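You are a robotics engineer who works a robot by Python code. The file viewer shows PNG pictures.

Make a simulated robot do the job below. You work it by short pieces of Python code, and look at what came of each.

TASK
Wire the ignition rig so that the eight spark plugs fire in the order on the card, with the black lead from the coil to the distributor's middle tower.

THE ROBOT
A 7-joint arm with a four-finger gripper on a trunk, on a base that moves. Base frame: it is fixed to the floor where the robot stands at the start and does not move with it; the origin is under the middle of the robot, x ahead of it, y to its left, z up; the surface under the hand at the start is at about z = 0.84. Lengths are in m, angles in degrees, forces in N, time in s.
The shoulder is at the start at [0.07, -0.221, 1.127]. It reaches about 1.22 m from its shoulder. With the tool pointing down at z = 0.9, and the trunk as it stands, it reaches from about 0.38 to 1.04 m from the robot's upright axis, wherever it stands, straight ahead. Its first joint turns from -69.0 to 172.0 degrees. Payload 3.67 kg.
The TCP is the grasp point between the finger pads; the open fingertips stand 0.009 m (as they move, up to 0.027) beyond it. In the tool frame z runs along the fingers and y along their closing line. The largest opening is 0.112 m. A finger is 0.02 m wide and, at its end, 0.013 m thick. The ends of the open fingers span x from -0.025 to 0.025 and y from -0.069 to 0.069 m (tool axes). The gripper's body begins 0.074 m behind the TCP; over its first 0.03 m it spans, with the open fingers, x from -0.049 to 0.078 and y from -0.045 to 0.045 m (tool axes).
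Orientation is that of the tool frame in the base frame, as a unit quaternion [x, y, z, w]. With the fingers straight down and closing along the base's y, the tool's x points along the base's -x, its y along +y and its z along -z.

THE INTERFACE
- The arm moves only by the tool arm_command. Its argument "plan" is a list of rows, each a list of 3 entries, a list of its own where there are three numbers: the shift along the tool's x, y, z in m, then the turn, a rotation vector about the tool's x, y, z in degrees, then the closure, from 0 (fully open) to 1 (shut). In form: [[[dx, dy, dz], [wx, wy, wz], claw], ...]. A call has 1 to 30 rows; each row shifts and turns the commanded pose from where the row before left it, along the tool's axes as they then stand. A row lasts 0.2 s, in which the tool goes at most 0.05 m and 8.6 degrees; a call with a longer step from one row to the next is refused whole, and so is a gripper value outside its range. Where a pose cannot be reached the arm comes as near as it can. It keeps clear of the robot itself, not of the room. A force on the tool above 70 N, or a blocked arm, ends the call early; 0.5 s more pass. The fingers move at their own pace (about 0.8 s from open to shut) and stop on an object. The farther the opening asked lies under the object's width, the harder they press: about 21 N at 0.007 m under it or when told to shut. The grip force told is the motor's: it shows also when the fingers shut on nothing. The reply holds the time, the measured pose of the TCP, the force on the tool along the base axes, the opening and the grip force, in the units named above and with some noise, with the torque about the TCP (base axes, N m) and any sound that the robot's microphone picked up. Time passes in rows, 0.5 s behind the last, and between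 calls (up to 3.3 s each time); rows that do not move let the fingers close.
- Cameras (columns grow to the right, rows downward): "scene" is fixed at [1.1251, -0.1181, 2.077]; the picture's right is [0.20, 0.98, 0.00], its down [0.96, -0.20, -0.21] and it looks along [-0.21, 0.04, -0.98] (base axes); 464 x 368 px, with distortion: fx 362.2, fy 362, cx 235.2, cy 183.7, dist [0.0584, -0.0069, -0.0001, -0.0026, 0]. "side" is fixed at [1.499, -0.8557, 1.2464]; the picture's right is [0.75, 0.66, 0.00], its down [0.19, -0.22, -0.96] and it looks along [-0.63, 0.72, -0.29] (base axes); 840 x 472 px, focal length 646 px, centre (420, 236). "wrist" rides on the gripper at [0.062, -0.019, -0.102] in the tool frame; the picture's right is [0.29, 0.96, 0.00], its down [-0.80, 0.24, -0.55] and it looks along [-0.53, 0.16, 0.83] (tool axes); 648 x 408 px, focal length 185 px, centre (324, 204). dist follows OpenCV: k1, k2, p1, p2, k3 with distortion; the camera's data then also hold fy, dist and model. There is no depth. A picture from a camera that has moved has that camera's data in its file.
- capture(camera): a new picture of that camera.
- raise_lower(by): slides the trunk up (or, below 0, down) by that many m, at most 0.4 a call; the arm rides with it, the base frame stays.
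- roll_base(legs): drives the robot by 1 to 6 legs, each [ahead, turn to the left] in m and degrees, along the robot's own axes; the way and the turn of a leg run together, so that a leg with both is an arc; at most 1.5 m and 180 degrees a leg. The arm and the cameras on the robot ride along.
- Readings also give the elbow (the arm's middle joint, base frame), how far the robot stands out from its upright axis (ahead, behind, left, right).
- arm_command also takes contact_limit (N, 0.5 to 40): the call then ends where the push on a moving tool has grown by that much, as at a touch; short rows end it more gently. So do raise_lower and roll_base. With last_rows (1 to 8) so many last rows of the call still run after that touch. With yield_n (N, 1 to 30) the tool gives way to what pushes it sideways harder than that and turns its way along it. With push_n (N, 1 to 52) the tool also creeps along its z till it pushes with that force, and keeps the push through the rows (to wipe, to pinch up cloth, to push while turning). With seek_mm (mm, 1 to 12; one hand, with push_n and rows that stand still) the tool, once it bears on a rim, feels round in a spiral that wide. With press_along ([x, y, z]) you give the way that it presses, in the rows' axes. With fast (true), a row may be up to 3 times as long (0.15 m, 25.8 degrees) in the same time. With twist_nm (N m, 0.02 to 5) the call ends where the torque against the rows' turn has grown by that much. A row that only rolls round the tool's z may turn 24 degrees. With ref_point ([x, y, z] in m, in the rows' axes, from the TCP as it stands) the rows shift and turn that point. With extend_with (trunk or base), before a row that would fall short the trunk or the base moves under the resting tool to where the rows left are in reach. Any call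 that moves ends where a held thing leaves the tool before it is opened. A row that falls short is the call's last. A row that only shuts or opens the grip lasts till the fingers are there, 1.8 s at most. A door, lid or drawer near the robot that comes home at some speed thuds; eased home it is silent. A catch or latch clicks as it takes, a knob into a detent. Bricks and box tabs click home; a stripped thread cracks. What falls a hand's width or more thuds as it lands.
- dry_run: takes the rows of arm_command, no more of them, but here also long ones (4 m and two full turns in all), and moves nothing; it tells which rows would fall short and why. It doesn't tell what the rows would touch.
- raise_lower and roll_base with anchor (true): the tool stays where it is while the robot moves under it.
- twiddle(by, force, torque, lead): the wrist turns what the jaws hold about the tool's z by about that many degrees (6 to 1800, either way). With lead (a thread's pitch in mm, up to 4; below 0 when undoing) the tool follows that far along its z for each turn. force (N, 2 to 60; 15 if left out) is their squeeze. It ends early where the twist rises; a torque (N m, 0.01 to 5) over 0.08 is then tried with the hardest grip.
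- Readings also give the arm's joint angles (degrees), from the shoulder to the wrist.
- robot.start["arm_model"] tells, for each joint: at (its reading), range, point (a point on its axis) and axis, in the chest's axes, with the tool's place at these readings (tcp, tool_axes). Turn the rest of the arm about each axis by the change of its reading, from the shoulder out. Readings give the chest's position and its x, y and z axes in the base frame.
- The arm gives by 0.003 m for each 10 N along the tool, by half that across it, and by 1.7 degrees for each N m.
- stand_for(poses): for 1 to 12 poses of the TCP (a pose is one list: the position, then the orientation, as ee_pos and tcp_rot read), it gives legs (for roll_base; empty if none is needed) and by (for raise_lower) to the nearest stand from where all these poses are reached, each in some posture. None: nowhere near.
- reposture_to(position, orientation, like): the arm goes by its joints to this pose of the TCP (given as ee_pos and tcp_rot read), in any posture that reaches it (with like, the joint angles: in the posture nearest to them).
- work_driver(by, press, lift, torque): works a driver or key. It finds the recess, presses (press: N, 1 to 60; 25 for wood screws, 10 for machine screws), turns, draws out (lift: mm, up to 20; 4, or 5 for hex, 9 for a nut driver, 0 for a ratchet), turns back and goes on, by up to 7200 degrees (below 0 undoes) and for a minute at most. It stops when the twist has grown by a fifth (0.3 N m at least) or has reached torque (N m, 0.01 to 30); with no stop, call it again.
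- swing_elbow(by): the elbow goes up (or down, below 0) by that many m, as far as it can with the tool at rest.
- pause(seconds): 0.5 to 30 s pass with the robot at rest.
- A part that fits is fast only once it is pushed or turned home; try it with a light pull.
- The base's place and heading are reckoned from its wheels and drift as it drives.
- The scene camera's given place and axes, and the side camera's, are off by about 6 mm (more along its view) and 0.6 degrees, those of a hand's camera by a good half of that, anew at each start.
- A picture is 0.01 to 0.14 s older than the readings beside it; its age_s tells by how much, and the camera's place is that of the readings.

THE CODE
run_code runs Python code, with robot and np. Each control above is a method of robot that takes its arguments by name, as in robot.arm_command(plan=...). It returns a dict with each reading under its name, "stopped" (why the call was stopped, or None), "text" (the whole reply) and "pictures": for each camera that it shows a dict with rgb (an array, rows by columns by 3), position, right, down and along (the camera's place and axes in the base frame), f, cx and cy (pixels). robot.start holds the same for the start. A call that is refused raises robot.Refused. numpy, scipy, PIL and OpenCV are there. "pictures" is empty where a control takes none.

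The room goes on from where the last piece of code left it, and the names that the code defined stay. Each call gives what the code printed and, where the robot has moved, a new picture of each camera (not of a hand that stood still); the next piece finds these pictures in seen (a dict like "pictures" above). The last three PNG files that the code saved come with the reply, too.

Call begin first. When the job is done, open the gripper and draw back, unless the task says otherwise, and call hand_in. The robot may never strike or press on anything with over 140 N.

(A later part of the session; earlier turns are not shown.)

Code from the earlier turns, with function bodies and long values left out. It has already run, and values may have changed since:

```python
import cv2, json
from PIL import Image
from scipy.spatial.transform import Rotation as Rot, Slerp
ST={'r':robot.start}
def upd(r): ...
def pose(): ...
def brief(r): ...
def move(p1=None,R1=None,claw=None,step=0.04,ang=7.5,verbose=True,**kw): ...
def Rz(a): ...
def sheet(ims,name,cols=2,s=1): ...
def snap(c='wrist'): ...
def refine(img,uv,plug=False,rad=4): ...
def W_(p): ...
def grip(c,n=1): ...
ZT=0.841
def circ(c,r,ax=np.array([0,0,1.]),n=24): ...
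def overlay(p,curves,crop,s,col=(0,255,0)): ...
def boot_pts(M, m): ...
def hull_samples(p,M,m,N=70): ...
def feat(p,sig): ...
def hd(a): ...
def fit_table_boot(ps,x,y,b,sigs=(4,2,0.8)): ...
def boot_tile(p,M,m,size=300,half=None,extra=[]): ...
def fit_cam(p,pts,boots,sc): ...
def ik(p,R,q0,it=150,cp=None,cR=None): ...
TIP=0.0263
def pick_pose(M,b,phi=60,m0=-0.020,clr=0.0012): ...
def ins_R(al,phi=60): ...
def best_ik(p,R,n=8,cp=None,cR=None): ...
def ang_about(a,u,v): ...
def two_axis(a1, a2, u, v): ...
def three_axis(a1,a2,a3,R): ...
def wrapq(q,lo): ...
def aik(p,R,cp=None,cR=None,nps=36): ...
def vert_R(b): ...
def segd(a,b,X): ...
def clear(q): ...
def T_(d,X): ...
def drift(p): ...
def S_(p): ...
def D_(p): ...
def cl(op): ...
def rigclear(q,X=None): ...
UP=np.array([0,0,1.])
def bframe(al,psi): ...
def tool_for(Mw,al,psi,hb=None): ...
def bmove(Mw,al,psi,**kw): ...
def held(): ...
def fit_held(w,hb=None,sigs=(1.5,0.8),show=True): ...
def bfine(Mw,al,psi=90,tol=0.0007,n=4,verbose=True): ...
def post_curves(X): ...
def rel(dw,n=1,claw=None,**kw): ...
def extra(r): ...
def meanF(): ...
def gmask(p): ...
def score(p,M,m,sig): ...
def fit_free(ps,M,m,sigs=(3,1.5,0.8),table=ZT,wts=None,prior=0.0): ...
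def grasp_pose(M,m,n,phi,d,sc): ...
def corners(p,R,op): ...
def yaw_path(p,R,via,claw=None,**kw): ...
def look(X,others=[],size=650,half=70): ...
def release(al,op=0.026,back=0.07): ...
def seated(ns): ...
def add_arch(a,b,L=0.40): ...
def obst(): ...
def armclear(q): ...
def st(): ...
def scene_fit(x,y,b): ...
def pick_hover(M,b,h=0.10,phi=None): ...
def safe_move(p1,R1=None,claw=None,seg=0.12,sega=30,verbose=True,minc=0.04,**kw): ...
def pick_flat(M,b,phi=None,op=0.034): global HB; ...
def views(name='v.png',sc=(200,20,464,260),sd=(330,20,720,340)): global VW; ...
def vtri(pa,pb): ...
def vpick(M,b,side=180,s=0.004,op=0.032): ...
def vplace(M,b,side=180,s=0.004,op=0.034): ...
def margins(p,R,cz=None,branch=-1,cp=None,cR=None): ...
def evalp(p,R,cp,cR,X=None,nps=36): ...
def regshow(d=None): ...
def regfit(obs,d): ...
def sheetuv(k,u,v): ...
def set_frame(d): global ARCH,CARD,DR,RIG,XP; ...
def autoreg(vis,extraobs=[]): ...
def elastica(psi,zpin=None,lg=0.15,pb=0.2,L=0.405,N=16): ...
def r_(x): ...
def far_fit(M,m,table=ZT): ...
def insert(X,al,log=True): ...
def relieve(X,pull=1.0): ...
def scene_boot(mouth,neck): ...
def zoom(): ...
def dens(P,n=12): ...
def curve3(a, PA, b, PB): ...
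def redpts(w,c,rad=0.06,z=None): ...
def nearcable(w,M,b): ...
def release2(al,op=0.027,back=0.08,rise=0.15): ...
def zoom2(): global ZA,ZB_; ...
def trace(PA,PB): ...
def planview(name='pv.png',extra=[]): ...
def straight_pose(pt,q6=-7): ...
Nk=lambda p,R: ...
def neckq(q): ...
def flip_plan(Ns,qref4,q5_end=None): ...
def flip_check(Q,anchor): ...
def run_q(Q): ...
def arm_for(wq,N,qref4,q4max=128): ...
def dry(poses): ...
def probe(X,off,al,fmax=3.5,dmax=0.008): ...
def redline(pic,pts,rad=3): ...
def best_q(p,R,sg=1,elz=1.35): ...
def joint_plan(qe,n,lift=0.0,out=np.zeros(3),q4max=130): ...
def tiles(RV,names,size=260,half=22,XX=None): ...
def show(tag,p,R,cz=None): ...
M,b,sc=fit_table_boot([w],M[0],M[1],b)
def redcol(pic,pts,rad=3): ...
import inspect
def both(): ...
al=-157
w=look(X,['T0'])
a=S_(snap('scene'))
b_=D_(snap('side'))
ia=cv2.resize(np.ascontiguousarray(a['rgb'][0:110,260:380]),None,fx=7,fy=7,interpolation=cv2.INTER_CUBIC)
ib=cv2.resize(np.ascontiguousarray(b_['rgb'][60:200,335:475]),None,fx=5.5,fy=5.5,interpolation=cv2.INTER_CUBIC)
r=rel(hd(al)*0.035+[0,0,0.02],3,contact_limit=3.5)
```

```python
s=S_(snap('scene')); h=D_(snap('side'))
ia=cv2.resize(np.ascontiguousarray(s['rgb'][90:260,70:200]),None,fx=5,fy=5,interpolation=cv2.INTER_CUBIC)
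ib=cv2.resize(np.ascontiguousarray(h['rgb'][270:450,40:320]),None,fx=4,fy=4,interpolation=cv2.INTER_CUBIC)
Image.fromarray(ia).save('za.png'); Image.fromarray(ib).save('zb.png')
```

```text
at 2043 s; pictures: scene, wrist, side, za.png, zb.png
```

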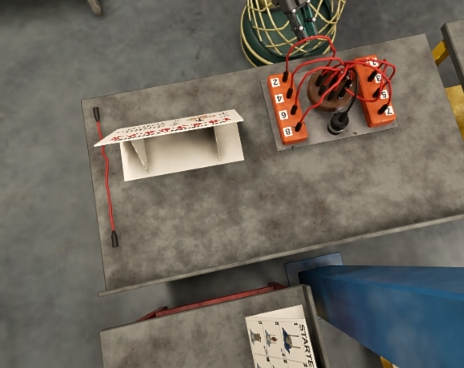

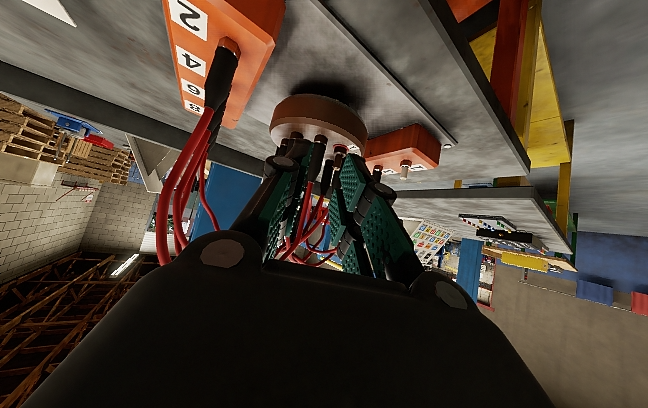

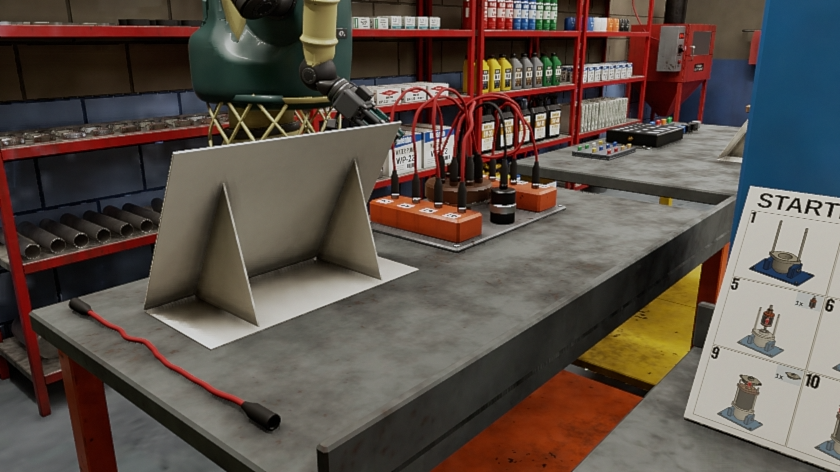

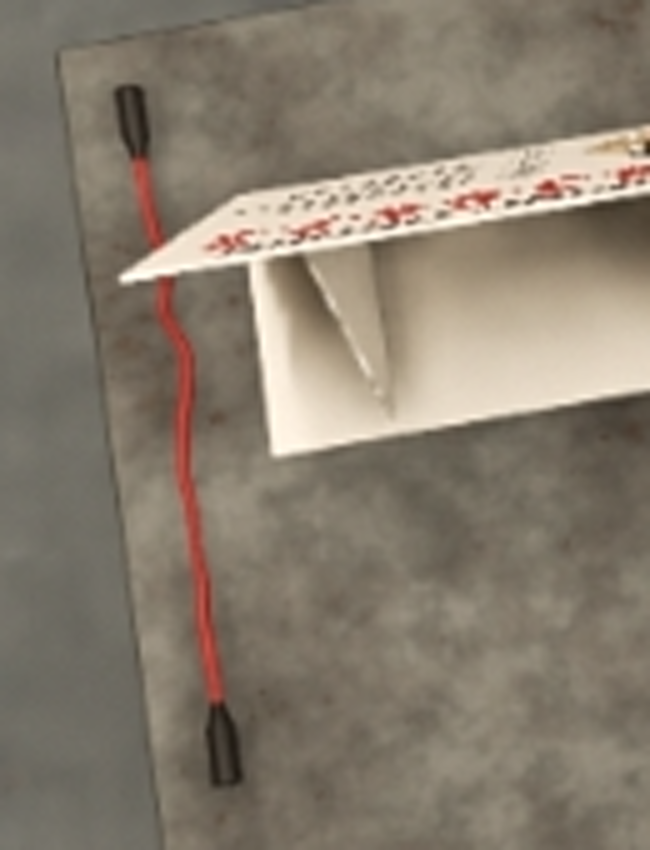

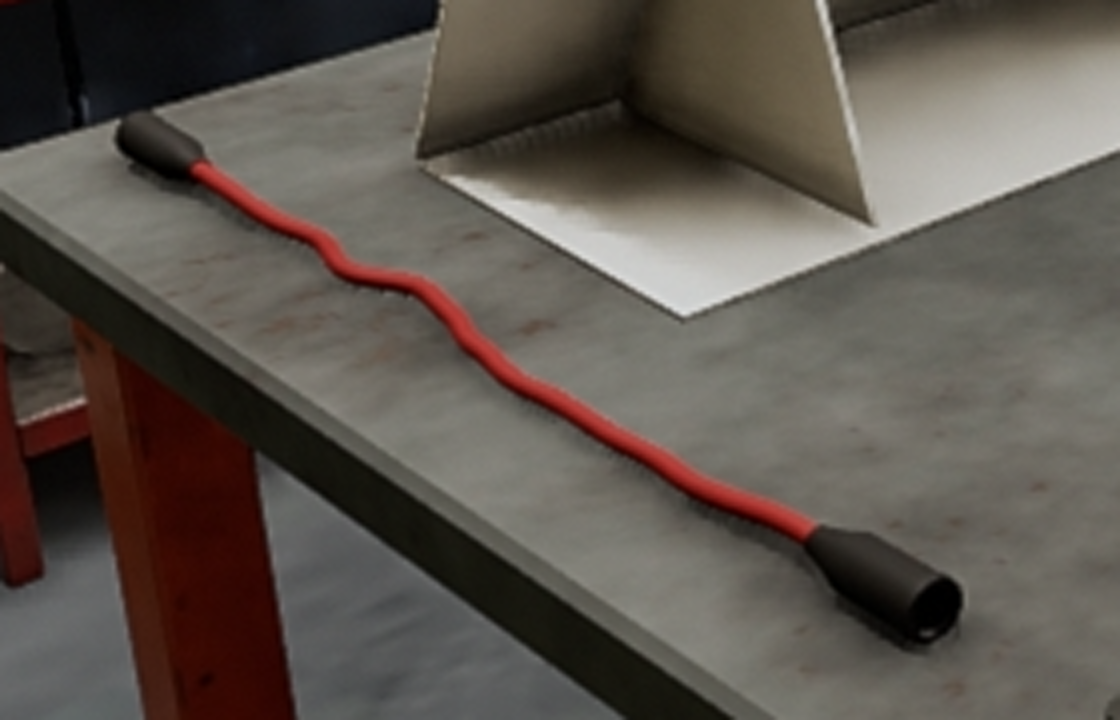

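```python
add_arch('P2','T7')
M,b=scene_boot((96,107.2),(97.6,121.5))
Mf,bf=scene_boot((115.3,246.8),(113.3,231))
def tilt_pose(M,b,t,side=180,s=0.012,clr=0.002):
    # hand over the mouth side, tool z leaning toward the neck by t deg; lower fingertip edge at s behind the mouth
    n=-hd(b); f=np.radians(t); z=np.sin(f)*n-np.cos(f)*UP; x=np.cos(f)*n+np.sin(f)*UP
    sg=1 if side==180 else -1
    R=Rot.from_matrix(np.stack([sg*x,np.cross(z,sg*x),z],1))
    A=np.array([M[0],M[1],ZT+clr])+n*s
    return A-R.apply([-0.025*sg,0,TIP]),R
for t in (0,15,25):
  for side in (180,0):
    for cz in (1.2,1.28,1.37):
        p,R=tilt_pose(M,b,t,side,s=0.002); show(f't{t} side{side} cz{cz}',p,R,cz)
```

```text
apex 1.1550634125555308
scene [ 0.4818 -0.5109  0.8505] 180.2 0.59
scene [ 0.9866 -0.5145  0.8505] -0.5 0.59
t0 side180 cz1.2 [[], []]
t0 side180 cz1.28 [[], []]
t0 side180 cz1.37 [[], []]
t0 side0 cz1.2 [[], []]
t0 side0 cz1.28 [[], []]
t0 side0 cz1.37 [[], []]
t15 side180 cz1.2 [[(49, [115, 54, -50, 51, 50, -57, 99])], [(34, [115, 54, -50, 51, -130, 57, -81])]]
t15 side180 cz1.28 [[], []]
t15 side180 cz1.37 [[], []]
t15 side0 cz1.2 [[(49, [115, 54, -50, 51, 50, -57, -81])], [(34, [115, 54, -50, 51, -130, 57, 99])]]
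t15 side0 cz1.28 [[], []]
t15 side0 cz1.37 [[], []]
t25 side180 cz1.2 [[(55, [114, 52, -56, 57, 72, -58, 85])], [(55, [114, 52, -56, 57, -108, 58, -95])]]
t25 side180 cz1.28 [[], []]
t25 side180 cz1.37 [[], []]
t25 side0 cz1.2 [[(55, [114, 52, -56, 57, 72, -58, -95])], [(55, [114, 52, -56, 57, -108, 58, 85])]]
t25 side0 cz1.28 [[], []]
t25 side0 cz1.37 [[], []]
at 2044 s; pictures: scene, wrist, side
```

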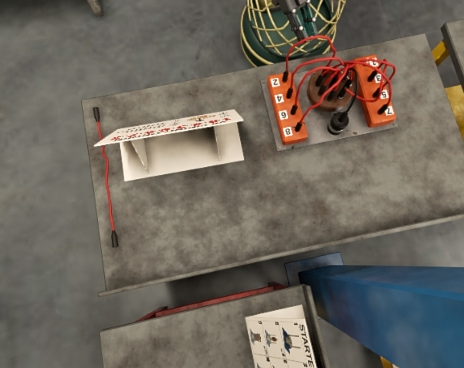

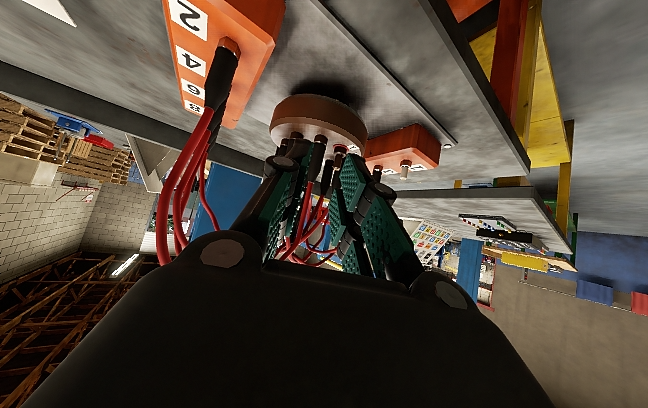

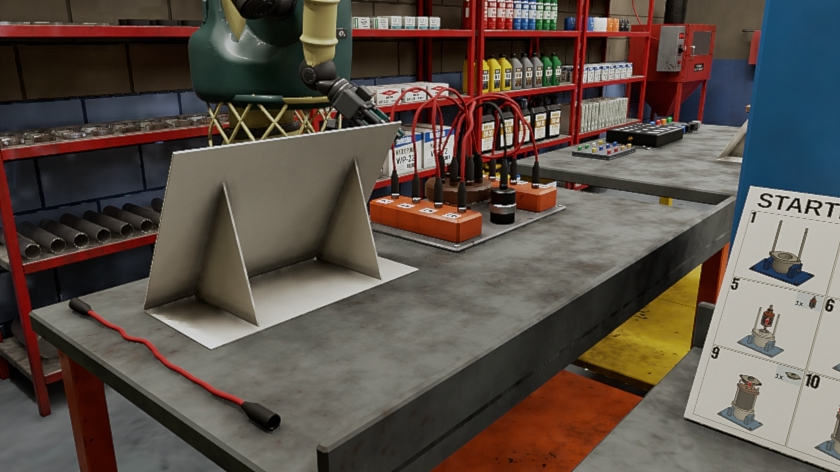

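```python
pk,Rk=tilt_pose(M,b,15,0,s=0.006); print(pk,Rk.as_matrix().round(2))
p0,R0=pose(); sl=Slerp([0,1],Rot.concatenate([R0,Rk]))
WP=[(np.array([0.43,0.17,1.06]),sl(0.3)),(np.array([0.42,0.03,1.08]),sl(0.7)),(np.array([0.43,-0.15,1.08]),Rk),(np.array([0.45,-0.30,1.06]),Rk)]
q=ST['r']['joint angles']
for p,R in WP:
    q,e,_=ik(p,R,q); print(np.round(q),round(e,4),round(armclear(q),3),round(clear(q),3))
dry(WP)
```

```text
[ 0.5051 -0.5108  0.8749] [[-0.97 -0.    0.26]
 [-0.    1.    0.  ]
 [-0.26  0.   -0.97]]
[140.  23. -25. 141. -37.  45.  -3.] 0.0 0.162 0.325
[153.  30. -37. 133. -52.  16.  10.] 0.0002 0.217 0.294
[170.  48. -44. 114. -47. -17.  -5.] 0.0 0.335 0.27
[170.  56. -48.  95. -28. -26. -32.] 0.0 0.46 0.244
every row is in reach
at 2044 s; pictures: scene, wrist, side
```

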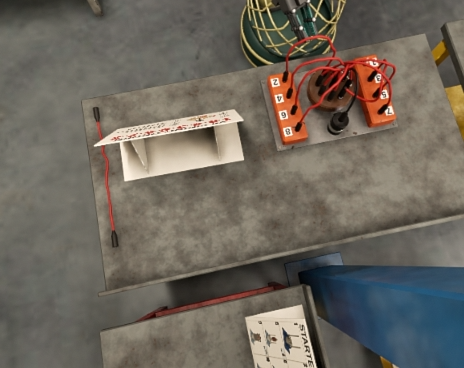

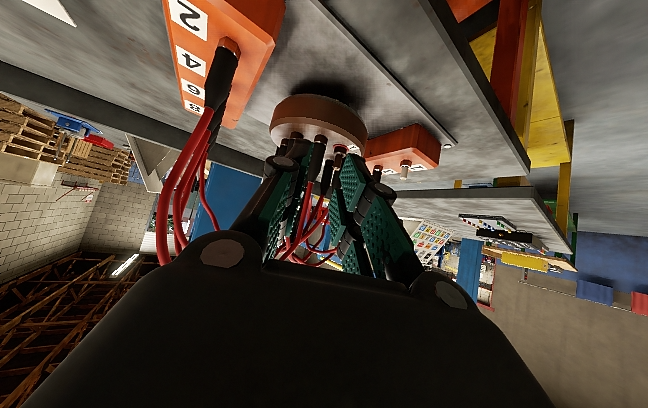

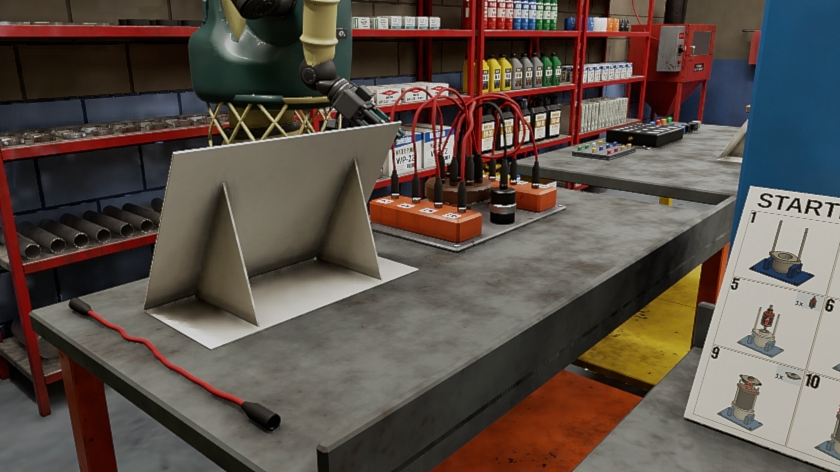

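```python
for p,R in WP[:3]: safe_move(p,R)
r=upd(robot.raise_lower(by=-0.16,anchor=True)); print(brief(r),r['chest position'],np.round(r['joint angles']))
p,R=pose(); show('here',p,R)
show('hover',pk+[0,0,0.08],Rk)
q,e,_=ik(pk+[0,0,0.08],Rk,ST['r']['joint angles']); print(np.round(q),e)
```

```text
t=2045.6 pos=[0.429, 0.1703, 1.0586] F=[-0.6, -0.2, 0.0] op=0.0248 err [-1.   0.3 -1.4] q [140  22 -25 142 -36  46  -3] card 0.33 rig 0.16 
t=2048.0 pos=[0.4208, 0.0315, 1.0761] F=[-0.4, 0.5, -1.0] op=0.0248 err [ 0.8  1.5 -3.9] q [153  30 -36 133 -50  17   9] card 0.29 rig 0.21 
t=2051.7 pos=[0.429, -0.1501, 1.0798] F=[0.2, -0.8, -0.1] op=0.0248 err [-1.  -0.1 -0.2] q [169  47 -44 115 -45 -16  -7] card 0.27 rig 0.34 
t=2054.7 pos=[0.4288, -0.1506, 1.0812] F=[0.0, 0.5, -1.6] T=[-0.02, 0.01, 0.01] op=0.0248 gf=0.0 stop=None [-0.1652, 0.4725, 1.2092] [170.  27. -49. 114.   2. -27. -46.]
here [[(30, [137, 7, -67, 114, 67, -52, -97])], [(30, [137, 7, -67, 114, -113, 52, 83])]]
hover [[(51, [116, 49, -61, 53, 59, -64, -83])], [(48, [113, 48, -64, 53, -116, 66, 96])]]
[148.  64. -37.  53.  -5. -52. -57.] 5.860358468299527e-06
at 2055 s; pictures: scene, wrist, side
```

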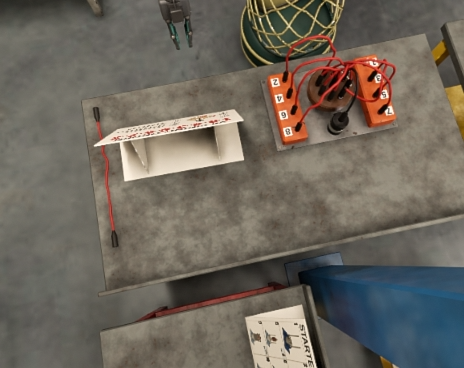

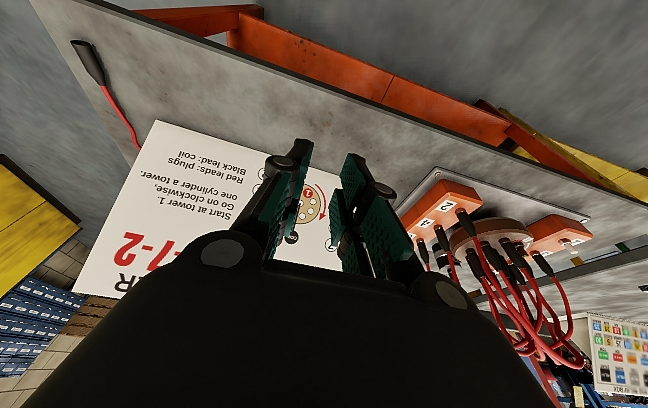

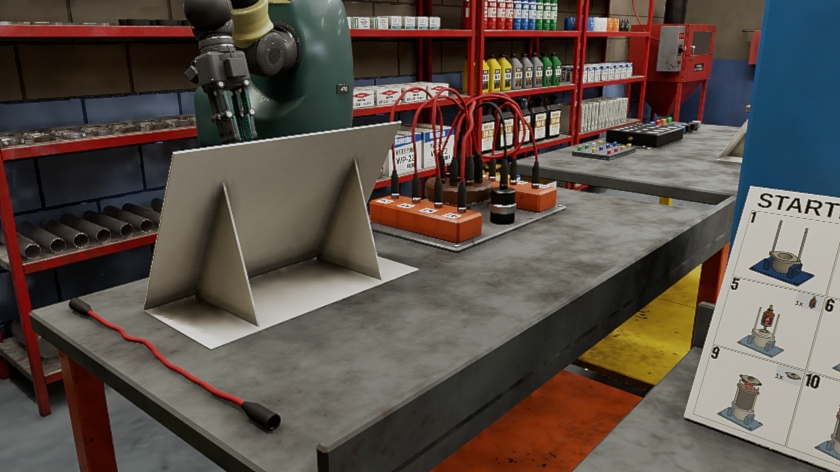

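```python
safe_move([0.46,-0.35,1.04],Rk,claw=cl(0.034))
safe_move(pk+[-0.01,0,0.07],Rk)
w=W_(snap()); M,b,sc=fit_table_boot([w],M[0],M[1],b); print(M,b,sc); sheet([boot_tile(w,M,hd(b),450)],'a.png',1)
```

```text
t=2057.4 pos=[0.4619, -0.3533, 1.0346] F=[0.3, 0.5, 0.7] op=0.0339 err [ 1.9 -3.3 -5.4] q [160  39 -55  90  15 -38 -65] card 0.22 rig 0.5 
t: 2059.3
ee_pos: [0.4741, -0.4245, 1.0006]
tcp_rot: [0.003, 0.991, -0.005, 0.135]
ft_force: [0.2, -0.5, 0.3]
wrist_torque: [-0.02, 0.02, -0.02]
opening: 0.0339
grip_force: 0.2
joint angles: [156.6, 44.6, -54.6, 81.6, 13.9, -39.3, -65.0]
elbow: [0.1721, -0.0811, 1.5211]
joints allow a turn about the tool's z of: [260.0, -120.0]
trunk travel left (down, up): [-0.658, 0.182]
robot x, y, heading: [-0.1682, 0.4705, 10.9]
stands out: [0.495, 0.28, 0.301, 1.053]
chest position: [-0.1596, 0.441, 1.2134]
chest axes: [[0.9821, 0.1881, -0.0002], [-0.1881, 0.9818, 0.0276], [0.0054, -0.027, 0.9996]]
Traceback (most recent call last):
  File "code212", line 2, in <module>
    safe_move(pk+[-0.01,0,0.07],Rk)
    ~~~~~~~~~^^^^^^^^^^^^^^^^^^^^^^
  File "code46", line 17, in safe_move
    print(r['text']); raise RuntimeError('move fell short')
                      ^^^^^^^^^^^^^^^^^^^^^^^^^^^^^^^^^^^^^
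RuntimeError: move fell short
at 2059 s; pictures: scene, wrist, side
```

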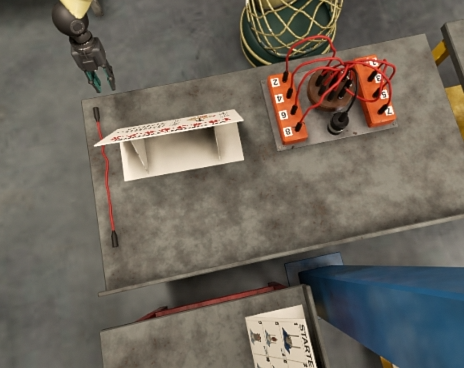

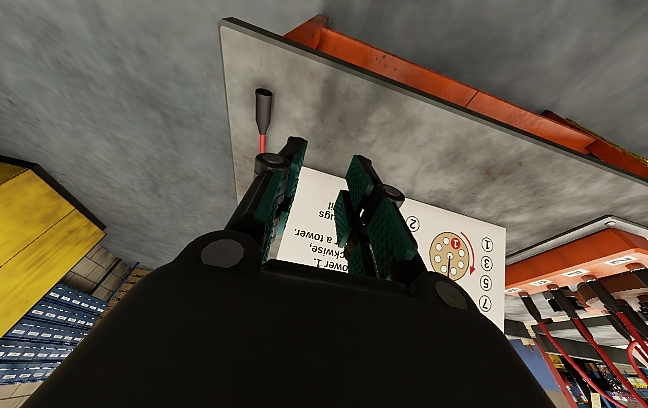

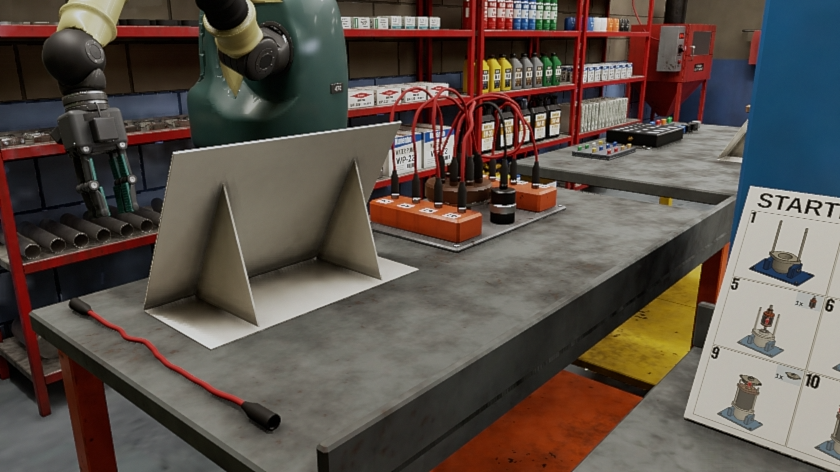

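```python
for i in range(3):
    r=upd(robot.pause(seconds=1.0)); print(r['ee_pos'],r['chest position'],r['chest axes'][2],r['robot x, y, heading'],extra(r))
```

```text
[0.4743, -0.4241, 1.0001] [-0.1601, 0.4469, 1.2119] [0.0043, -0.0212, 0.9998] [-0.1682, 0.4705, 10.9] []
[0.4751, -0.4243, 0.9984] [-0.1611, 0.4488, 1.2132] [0.0042, -0.0207, 0.9998] [-0.1682, 0.4705, 10.9] []
[0.475, -0.4242, 0.9985] [-0.161, 0.4486, 1.2132] [0.0042, -0.0209, 0.9998] [-0.1682, 0.4705, 10.9] []
at 2062 s; pictures: scene, wrist, side
```

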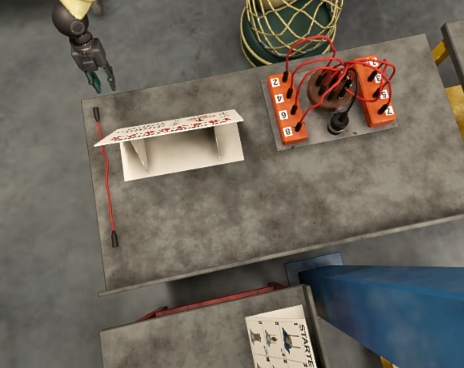

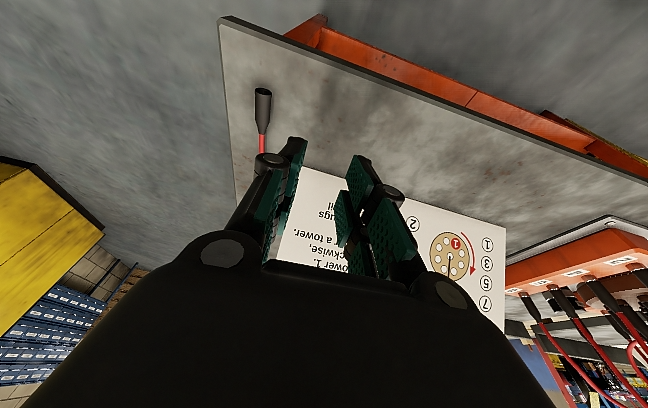

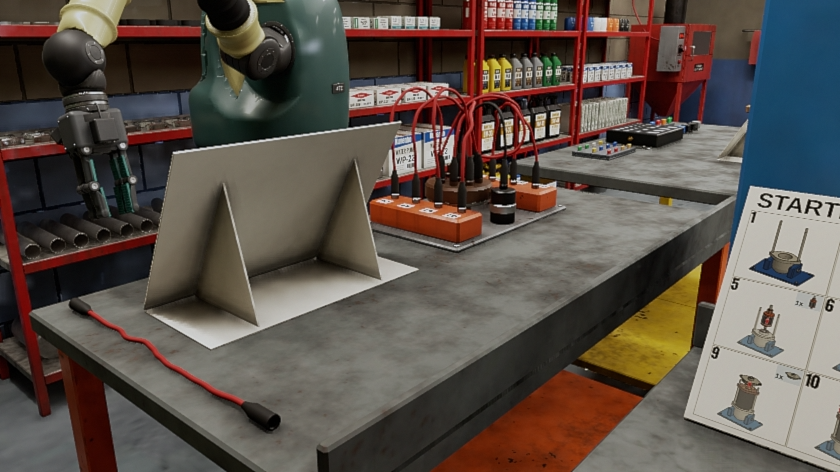

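```python
for P_ in ([0.46,-0.35,1.04],[0.44,-0.25,1.07],[0.43,-0.15,1.08]):
    move(P_,Rk,step=0.015); r=upd(robot.pause(seconds=1.0)); print(r['chest position'],r['chest axes'][2],r['robot x, y, heading'],r['stands out'],np.round(r['joint angles']))
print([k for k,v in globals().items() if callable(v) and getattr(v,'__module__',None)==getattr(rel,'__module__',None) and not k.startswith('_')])
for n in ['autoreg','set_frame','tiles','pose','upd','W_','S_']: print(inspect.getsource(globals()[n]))
print(T_)
```

```text
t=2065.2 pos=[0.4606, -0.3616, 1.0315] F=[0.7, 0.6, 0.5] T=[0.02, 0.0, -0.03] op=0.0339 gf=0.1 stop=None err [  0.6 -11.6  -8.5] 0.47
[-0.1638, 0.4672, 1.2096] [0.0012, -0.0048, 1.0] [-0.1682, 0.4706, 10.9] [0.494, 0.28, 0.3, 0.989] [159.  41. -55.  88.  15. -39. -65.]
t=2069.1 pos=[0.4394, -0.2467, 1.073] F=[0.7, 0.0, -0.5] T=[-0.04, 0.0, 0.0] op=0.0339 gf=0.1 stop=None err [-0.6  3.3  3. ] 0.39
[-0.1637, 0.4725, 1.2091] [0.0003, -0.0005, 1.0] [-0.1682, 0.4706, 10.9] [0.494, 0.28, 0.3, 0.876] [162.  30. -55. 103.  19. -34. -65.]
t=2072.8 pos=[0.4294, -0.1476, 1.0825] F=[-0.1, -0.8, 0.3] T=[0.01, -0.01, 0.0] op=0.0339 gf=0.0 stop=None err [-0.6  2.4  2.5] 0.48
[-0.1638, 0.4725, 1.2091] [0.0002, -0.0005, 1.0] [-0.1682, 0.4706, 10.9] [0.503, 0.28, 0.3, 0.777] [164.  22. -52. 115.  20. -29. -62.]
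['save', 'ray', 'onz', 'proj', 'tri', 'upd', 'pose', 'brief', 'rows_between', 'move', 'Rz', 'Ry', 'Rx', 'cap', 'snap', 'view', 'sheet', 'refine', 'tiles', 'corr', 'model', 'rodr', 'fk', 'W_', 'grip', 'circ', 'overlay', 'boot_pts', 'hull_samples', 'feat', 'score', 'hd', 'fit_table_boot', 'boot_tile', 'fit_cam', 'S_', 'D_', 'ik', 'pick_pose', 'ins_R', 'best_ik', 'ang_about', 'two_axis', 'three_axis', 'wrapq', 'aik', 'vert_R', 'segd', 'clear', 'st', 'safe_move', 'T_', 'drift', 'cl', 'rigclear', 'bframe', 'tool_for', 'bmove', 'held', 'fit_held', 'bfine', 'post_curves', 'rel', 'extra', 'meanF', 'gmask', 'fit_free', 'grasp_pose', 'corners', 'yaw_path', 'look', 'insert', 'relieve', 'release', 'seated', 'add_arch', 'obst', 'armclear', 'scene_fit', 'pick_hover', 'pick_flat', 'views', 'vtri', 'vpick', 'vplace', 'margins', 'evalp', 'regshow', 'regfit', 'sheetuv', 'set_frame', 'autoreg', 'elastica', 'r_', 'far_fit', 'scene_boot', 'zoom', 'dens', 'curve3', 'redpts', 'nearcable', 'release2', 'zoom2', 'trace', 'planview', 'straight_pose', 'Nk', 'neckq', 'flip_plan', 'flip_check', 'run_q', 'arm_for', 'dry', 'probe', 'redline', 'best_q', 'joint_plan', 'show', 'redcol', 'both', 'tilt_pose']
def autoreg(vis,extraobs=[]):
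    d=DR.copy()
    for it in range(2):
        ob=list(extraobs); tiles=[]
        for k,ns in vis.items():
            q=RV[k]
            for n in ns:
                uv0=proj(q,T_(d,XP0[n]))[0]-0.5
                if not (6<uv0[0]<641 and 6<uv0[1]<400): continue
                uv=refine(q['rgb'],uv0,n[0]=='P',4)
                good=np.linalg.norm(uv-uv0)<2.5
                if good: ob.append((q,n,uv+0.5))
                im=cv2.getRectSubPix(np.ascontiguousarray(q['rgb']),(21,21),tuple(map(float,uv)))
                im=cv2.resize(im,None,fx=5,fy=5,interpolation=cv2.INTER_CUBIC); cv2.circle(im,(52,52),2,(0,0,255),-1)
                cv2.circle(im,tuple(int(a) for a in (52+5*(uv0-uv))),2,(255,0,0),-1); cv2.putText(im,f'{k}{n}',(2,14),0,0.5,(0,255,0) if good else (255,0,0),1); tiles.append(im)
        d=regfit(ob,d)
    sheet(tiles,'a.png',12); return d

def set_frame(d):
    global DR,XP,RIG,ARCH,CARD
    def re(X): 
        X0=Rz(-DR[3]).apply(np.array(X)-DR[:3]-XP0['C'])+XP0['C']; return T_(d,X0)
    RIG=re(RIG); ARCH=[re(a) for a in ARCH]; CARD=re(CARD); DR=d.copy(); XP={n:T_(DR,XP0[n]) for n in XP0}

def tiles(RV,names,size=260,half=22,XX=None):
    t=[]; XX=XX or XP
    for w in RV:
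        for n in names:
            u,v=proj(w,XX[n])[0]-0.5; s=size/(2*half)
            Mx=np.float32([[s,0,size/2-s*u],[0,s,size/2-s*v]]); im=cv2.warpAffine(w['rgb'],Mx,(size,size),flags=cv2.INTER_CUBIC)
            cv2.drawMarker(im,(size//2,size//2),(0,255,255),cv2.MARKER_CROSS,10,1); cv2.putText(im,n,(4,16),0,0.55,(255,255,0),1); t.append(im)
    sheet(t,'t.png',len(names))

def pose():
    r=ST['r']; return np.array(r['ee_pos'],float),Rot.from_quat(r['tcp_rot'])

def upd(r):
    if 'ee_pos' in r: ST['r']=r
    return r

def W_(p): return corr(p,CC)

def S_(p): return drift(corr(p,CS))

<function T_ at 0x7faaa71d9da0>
at 2074 s; pictures: scene, wrist, side
```

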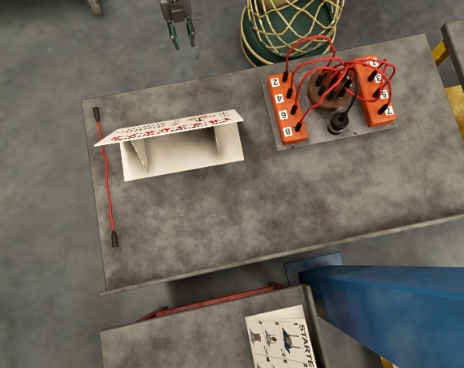

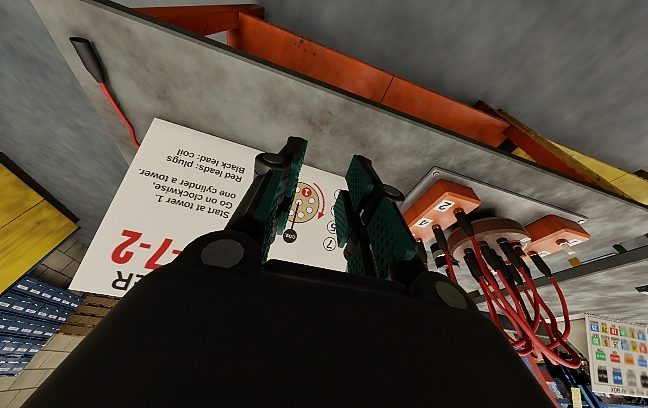

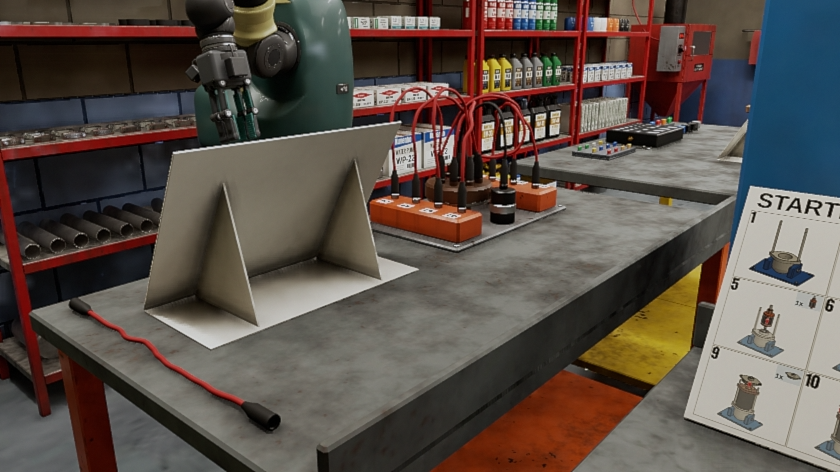

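```python
def chest_at(x,y,h,cz):
    cR=Rz(h).as_matrix(); return np.array([x,y,cz])+cR@np.array([0.0046,0.001,0]),cR
for (x,y,h) in [(-0.168,0.47,-25),(-0.168,0.47,-60),(0.022,0.141,-60),(0.022,0.141,-35)]:
    cp,cR=chest_at(x,y,h,1.21)
    for tag,p in (('anchor',pose()[0]),('pick',pk),('high',np.array([0.50,-0.51,1.35]))):
        A_=[a for a in aik(p,Rk,cp,cR,72) if a[2][2]>1.25 and a[1][5]<0]
        print((x,y,h),tag,[(round(a[0]),np.round(a[1]).astype(int).tolist()) for a in A_[:1]])
r=upd(robot.roll_base(legs=[[0,-35]],anchor=True)); print(r['text'])
```

```text
(-0.168, 0.47, -25) anchor [(43, [123, 53, 55, 101, -77, -65, 17])]
(-0.168, 0.47, -25) pick []
(-0.168, 0.47, -25) high []
(-0.168, 0.47, -60) anchor [(33, [98, 10, 88, 77, -84, -76, 7])]
(-0.168, 0.47, -60) pick []
(-0.168, 0.47, -60) high []
(0.022, 0.141, -60) anchor [(18, [149, -3, 55, 126, -51, -27, 33])]
(0.022, 0.141, -60) pick [(42, [97, 19, 66, 90, -85, -54, 9])]
(0.022, 0.141, -60) high [(38, [132, 15, 65, 78, -46, -75, -8])]
(0.022, 0.141, -35) anchor [(6, [163, 0, 29, 138, -25, -14, 15])]
(0.022, 0.141, -35) pick [(38, [129, 18, 7, 106, -26, -14, -22])]
(0.022, 0.141, -35) high [(31, [139, 47, 61, 94, -59, -82, 5])]
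t: 2079.6
ee_pos: [0.4273, -0.1483, 1.0825]
tcp_rot: [-0.004, 0.992, 0.0, 0.128]
ft_force: [0.4, -0.5, 0.5]
wrist_torque: [0.03, 0.01, -0.01]
opening: 0.0339
grip_force: 0.2
joint angles: [145.2, 2.3, -11.9, 101.2, 24.0, -34.3, -53.9]
elbow: [0.0968, 0.0836, 1.6158]
trunk travel left (down, up): [-0.657, 0.183]
robot x, y, heading: [-0.1653, 0.4741, -24.3]
stands out: [0.836, 0.28, 0.3, 0.411]
chest position: [-0.1656, 0.4735, 1.2095]
chest axes: [[0.9121, -0.4099, -0.0002], [0.4099, 0.9121, 0.0005], [0.0, -0.0005, 1.0]]
at 2080 s; pictures: scene, wrist, side
```

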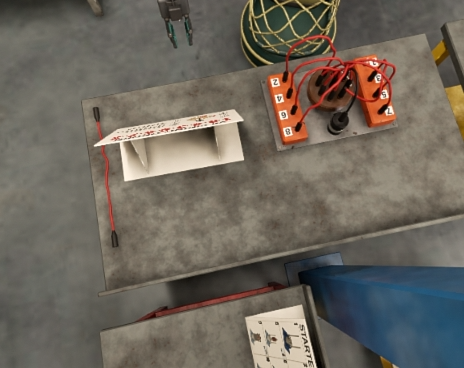

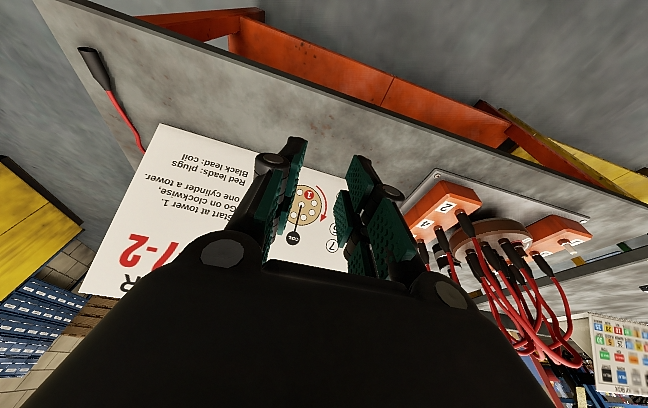

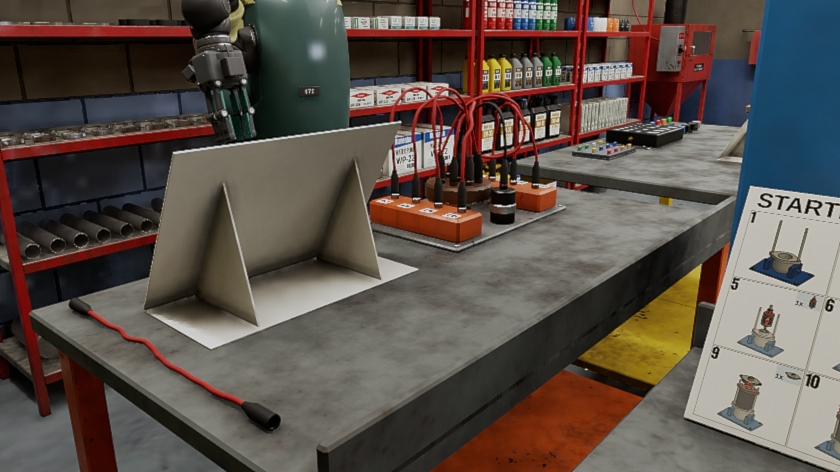

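```python
r=upd(robot.roll_base(legs=[[0,-36]],anchor=True)); print(brief(r),np.round(r['joint angles']),r['robot x, y, heading'],r['chest axes'][2],r['elbow'])
if not r['stopped']:
    r=upd(robot.roll_base(legs=[[0.36,0]],anchor=True)); print(r['text'])
```

```text
t=2083.7 pos=[0.4303, -0.1452, 1.0809] F=[-0.8, 0.5, -0.9] T=[-0.03, 0.01, 0.0] op=0.0339 gf=0.1 stop=None [140. -13.   4.  87.  24. -41. -50.] [-0.1613, 0.4729, -45.2] [0.0001, -0.0001, 1.0] [0.0662, 0.0993, 1.5676]
t: 2091.1
ee_pos: [0.4251, -0.1379, 1.0829]
tcp_rot: [-0.003, 0.992, 0.002, 0.128]
ft_force: [0.2, -0.5, 0.2]
wrist_torque: [0.0, -0.03, 0.0]
opening: 0.0339
grip_force: 0.1
joint angles: [167.7, -8.1, 21.4, 137.3, 31.0, -17.0, -51.4]
elbow: [0.1382, -0.0174, 1.702]
trunk travel left (down, up): [-0.656, 0.184]
robot x, y, heading: [0.0807, 0.2234, -45.3]
stands out: [0.542, 0.28, 0.3, 0.3]
chest position: [0.0817, 0.2261, 1.2083]
chest axes: [[0.7052, -0.709, -0.0004], [0.709, 0.7052, 0.0003], [0.0001, -0.0005, 1.0]]
at 2091 s; pictures: scene, wrist, side
```

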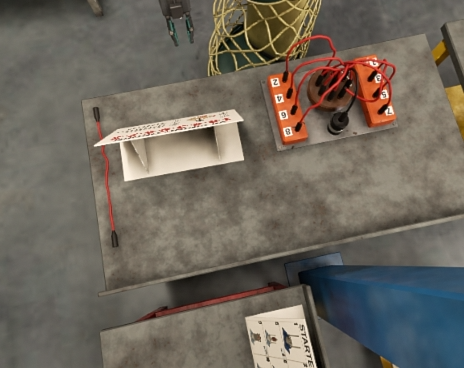

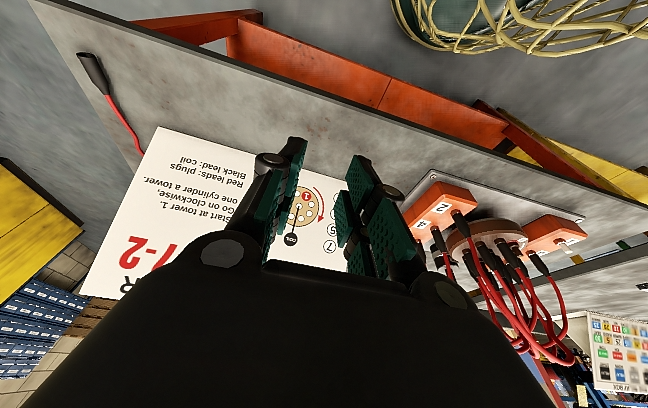

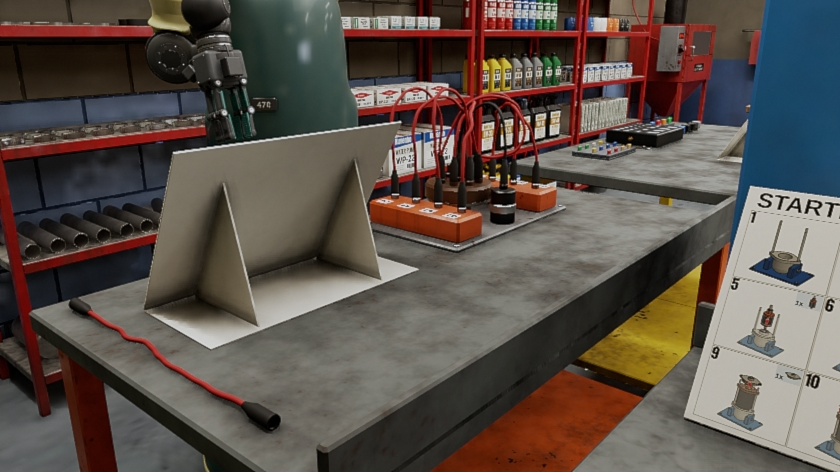

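```python
safe_move([0.46,-0.35,1.04],Rk,claw=cl(0.034)); print(ST['r']['chest axes'][2])
safe_move(pk+[-0.01,0,0.07],Rk); r=upd(robot.pause(seconds=1)); print(r['chest axes'][2])
w=W_(snap()); sheet([boot_tile(w,M,hd(b),450)],'b.png',1); M,b,sc=fit_table_boot([w],M[0],M[1],b,(6,3,1.5,0.8)); print(M,b,sc); sheet([boot_tile(w,M,hd(b),450)],'a.png',1)
```

```text
t=2094.1 pos=[0.4585, -0.35, 1.0447] F=[0.3, -0.2, 0.4] op=0.0339 err [-1.5  0.   4.7] q [151   0   5 120  21 -22 -60] card 0.23 rig 0.5 
[-0.0001, 0.0008, 1.0]
t=2096.5 pos=[0.4952, -0.5092, 0.9435] F=[-0.1, 0.4, -0.2] op=0.0339 err [ 0.1  1.6 -1.4] q [133   5   0  99  18 -26 -65] card 0.16 rig 0.54 
[0.0, -0.0004, 1.0]
[ 0.4953 -0.4957  0.8505] 180.04053260992737 0.553787311972827
at 2098 s; pictures: scene, wrist, side, b.png, a.png
```

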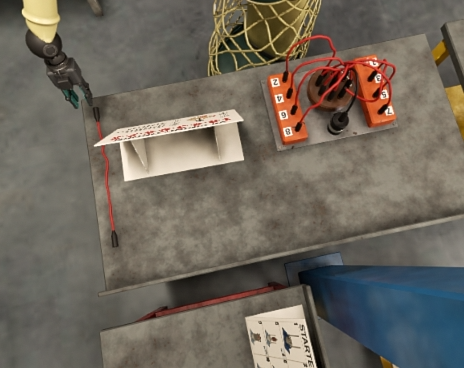

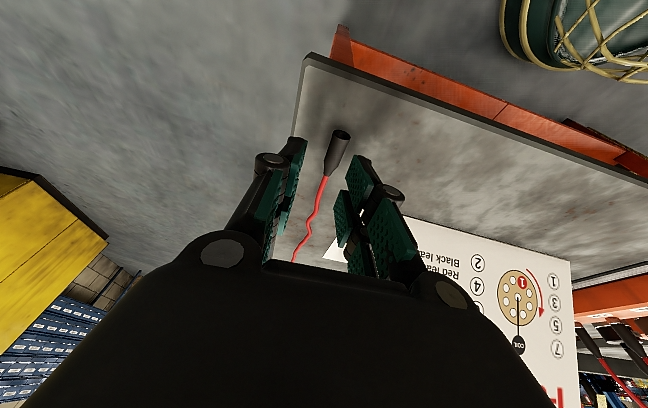

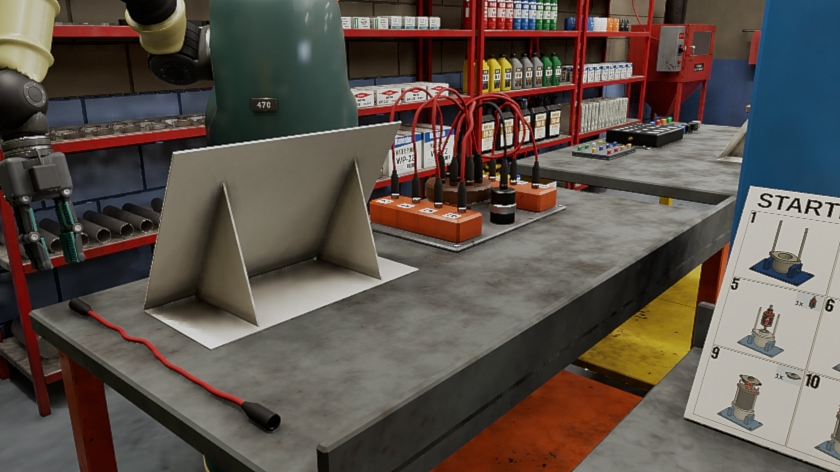

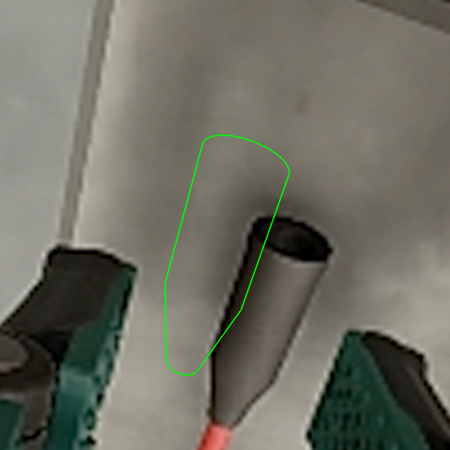

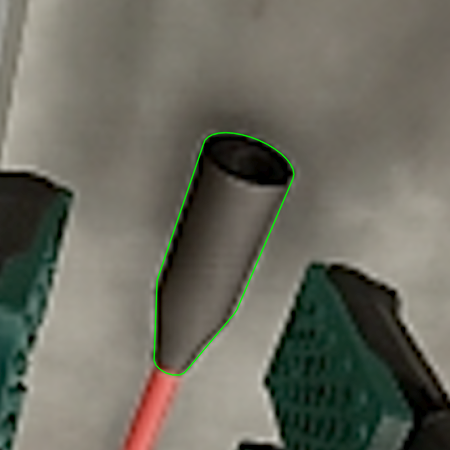

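```python
vpick(M,b,side=0,s=0.004)
print(pose()[0],ST['r']['chest axes'][2])
```

```text
t=2099.9 pos=[0.4992, -0.4935, 0.9184] F=[0.0, -0.7, 0.5] op=0.0316 err [-0.1  2.2 -0.9] q [129  -7  -6  94  16 -36 -57] card 0.13 rig 0.5 
[ 0.4968 -0.4977  0.8505] 180.41003841136092 0.487297686163352
t=2102.5 pos=[0.5013, -0.4986, 0.8696] F=[-0.4, -0.4, 0.6] T=[0.03, -0.01, -0.01] op=0.0316 gf=0.1 stop=None err [ 0.5 -0.9  0.3] 0.17
t=2103.5 pos=[0.5014, -0.4985, 0.8697] F=[-0.9, 0.2, 0.1] T=[-0.03, 0.02, 0.04] op=0.018 gf=21.1 stop=None
t=2104.4 pos=[0.5039, -0.4984, 0.8935] F=[1.0, 0.3, 0.1] op=0.018 err [ 2.5  0.1 -1.2] q [126  -7  -6  92  17 -36 -58] card 0.11 rig 0.5 
[ 0.504  -0.4983  0.8935] [0.0, -0.0004, 1.0]
at 2105 s; pictures: scene, wrist, side, a.png
```

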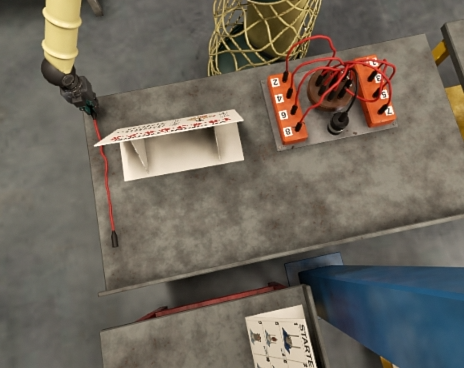

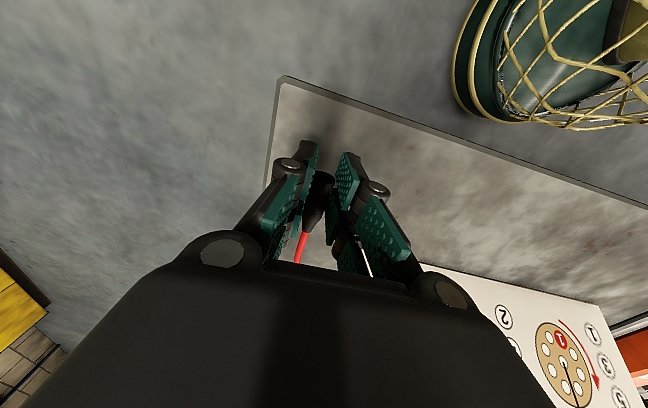

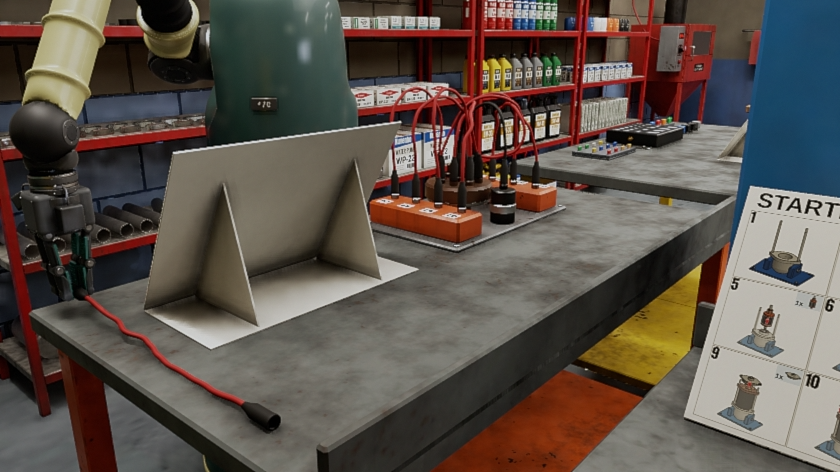

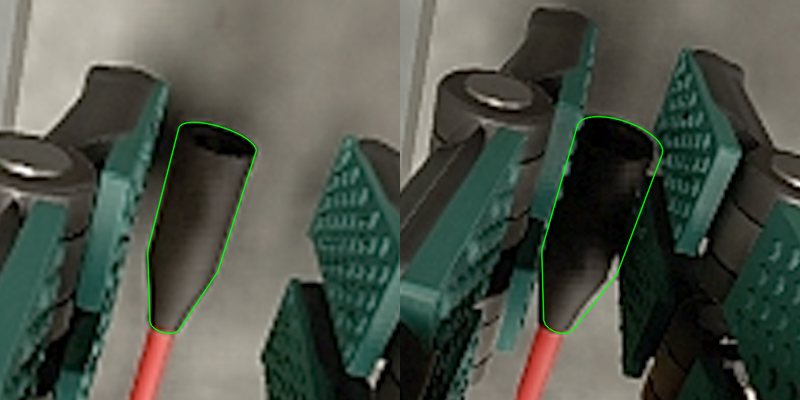

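```python
Rv=pose()[1]; Rv=vert_R(180.4)
r=upd(robot.raise_lower(by=0.165)); print(brief(r),r['chest position'],r['chest axes'][2])
safe_move([0.47,-0.499,1.16],Rv,step=0.015); print(ST['r']['chest axes'][2])
```

```text
t=2107.5 pos=[0.5028, -0.5003, 1.0588] F=[-0.6, 0.1, -0.6] T=[0.02, 0.04, 0.04] op=0.018 gf=20.6 stop=None [0.0817, 0.2256, 1.3734] [0.0001, -0.0006, 1.0]
t=2109.5 pos=[0.469, -0.4995, 1.1632] F=[-0.1, 0.3, -0.1] op=0.018 err [-1.  -0.5  3.2] q [137  -6  -7  97  15 -41 -58] card 0.25 rig 0.59 
[-0.0003, -0.0001, 1.0]
at 2110 s; pictures: scene, wrist, side
```

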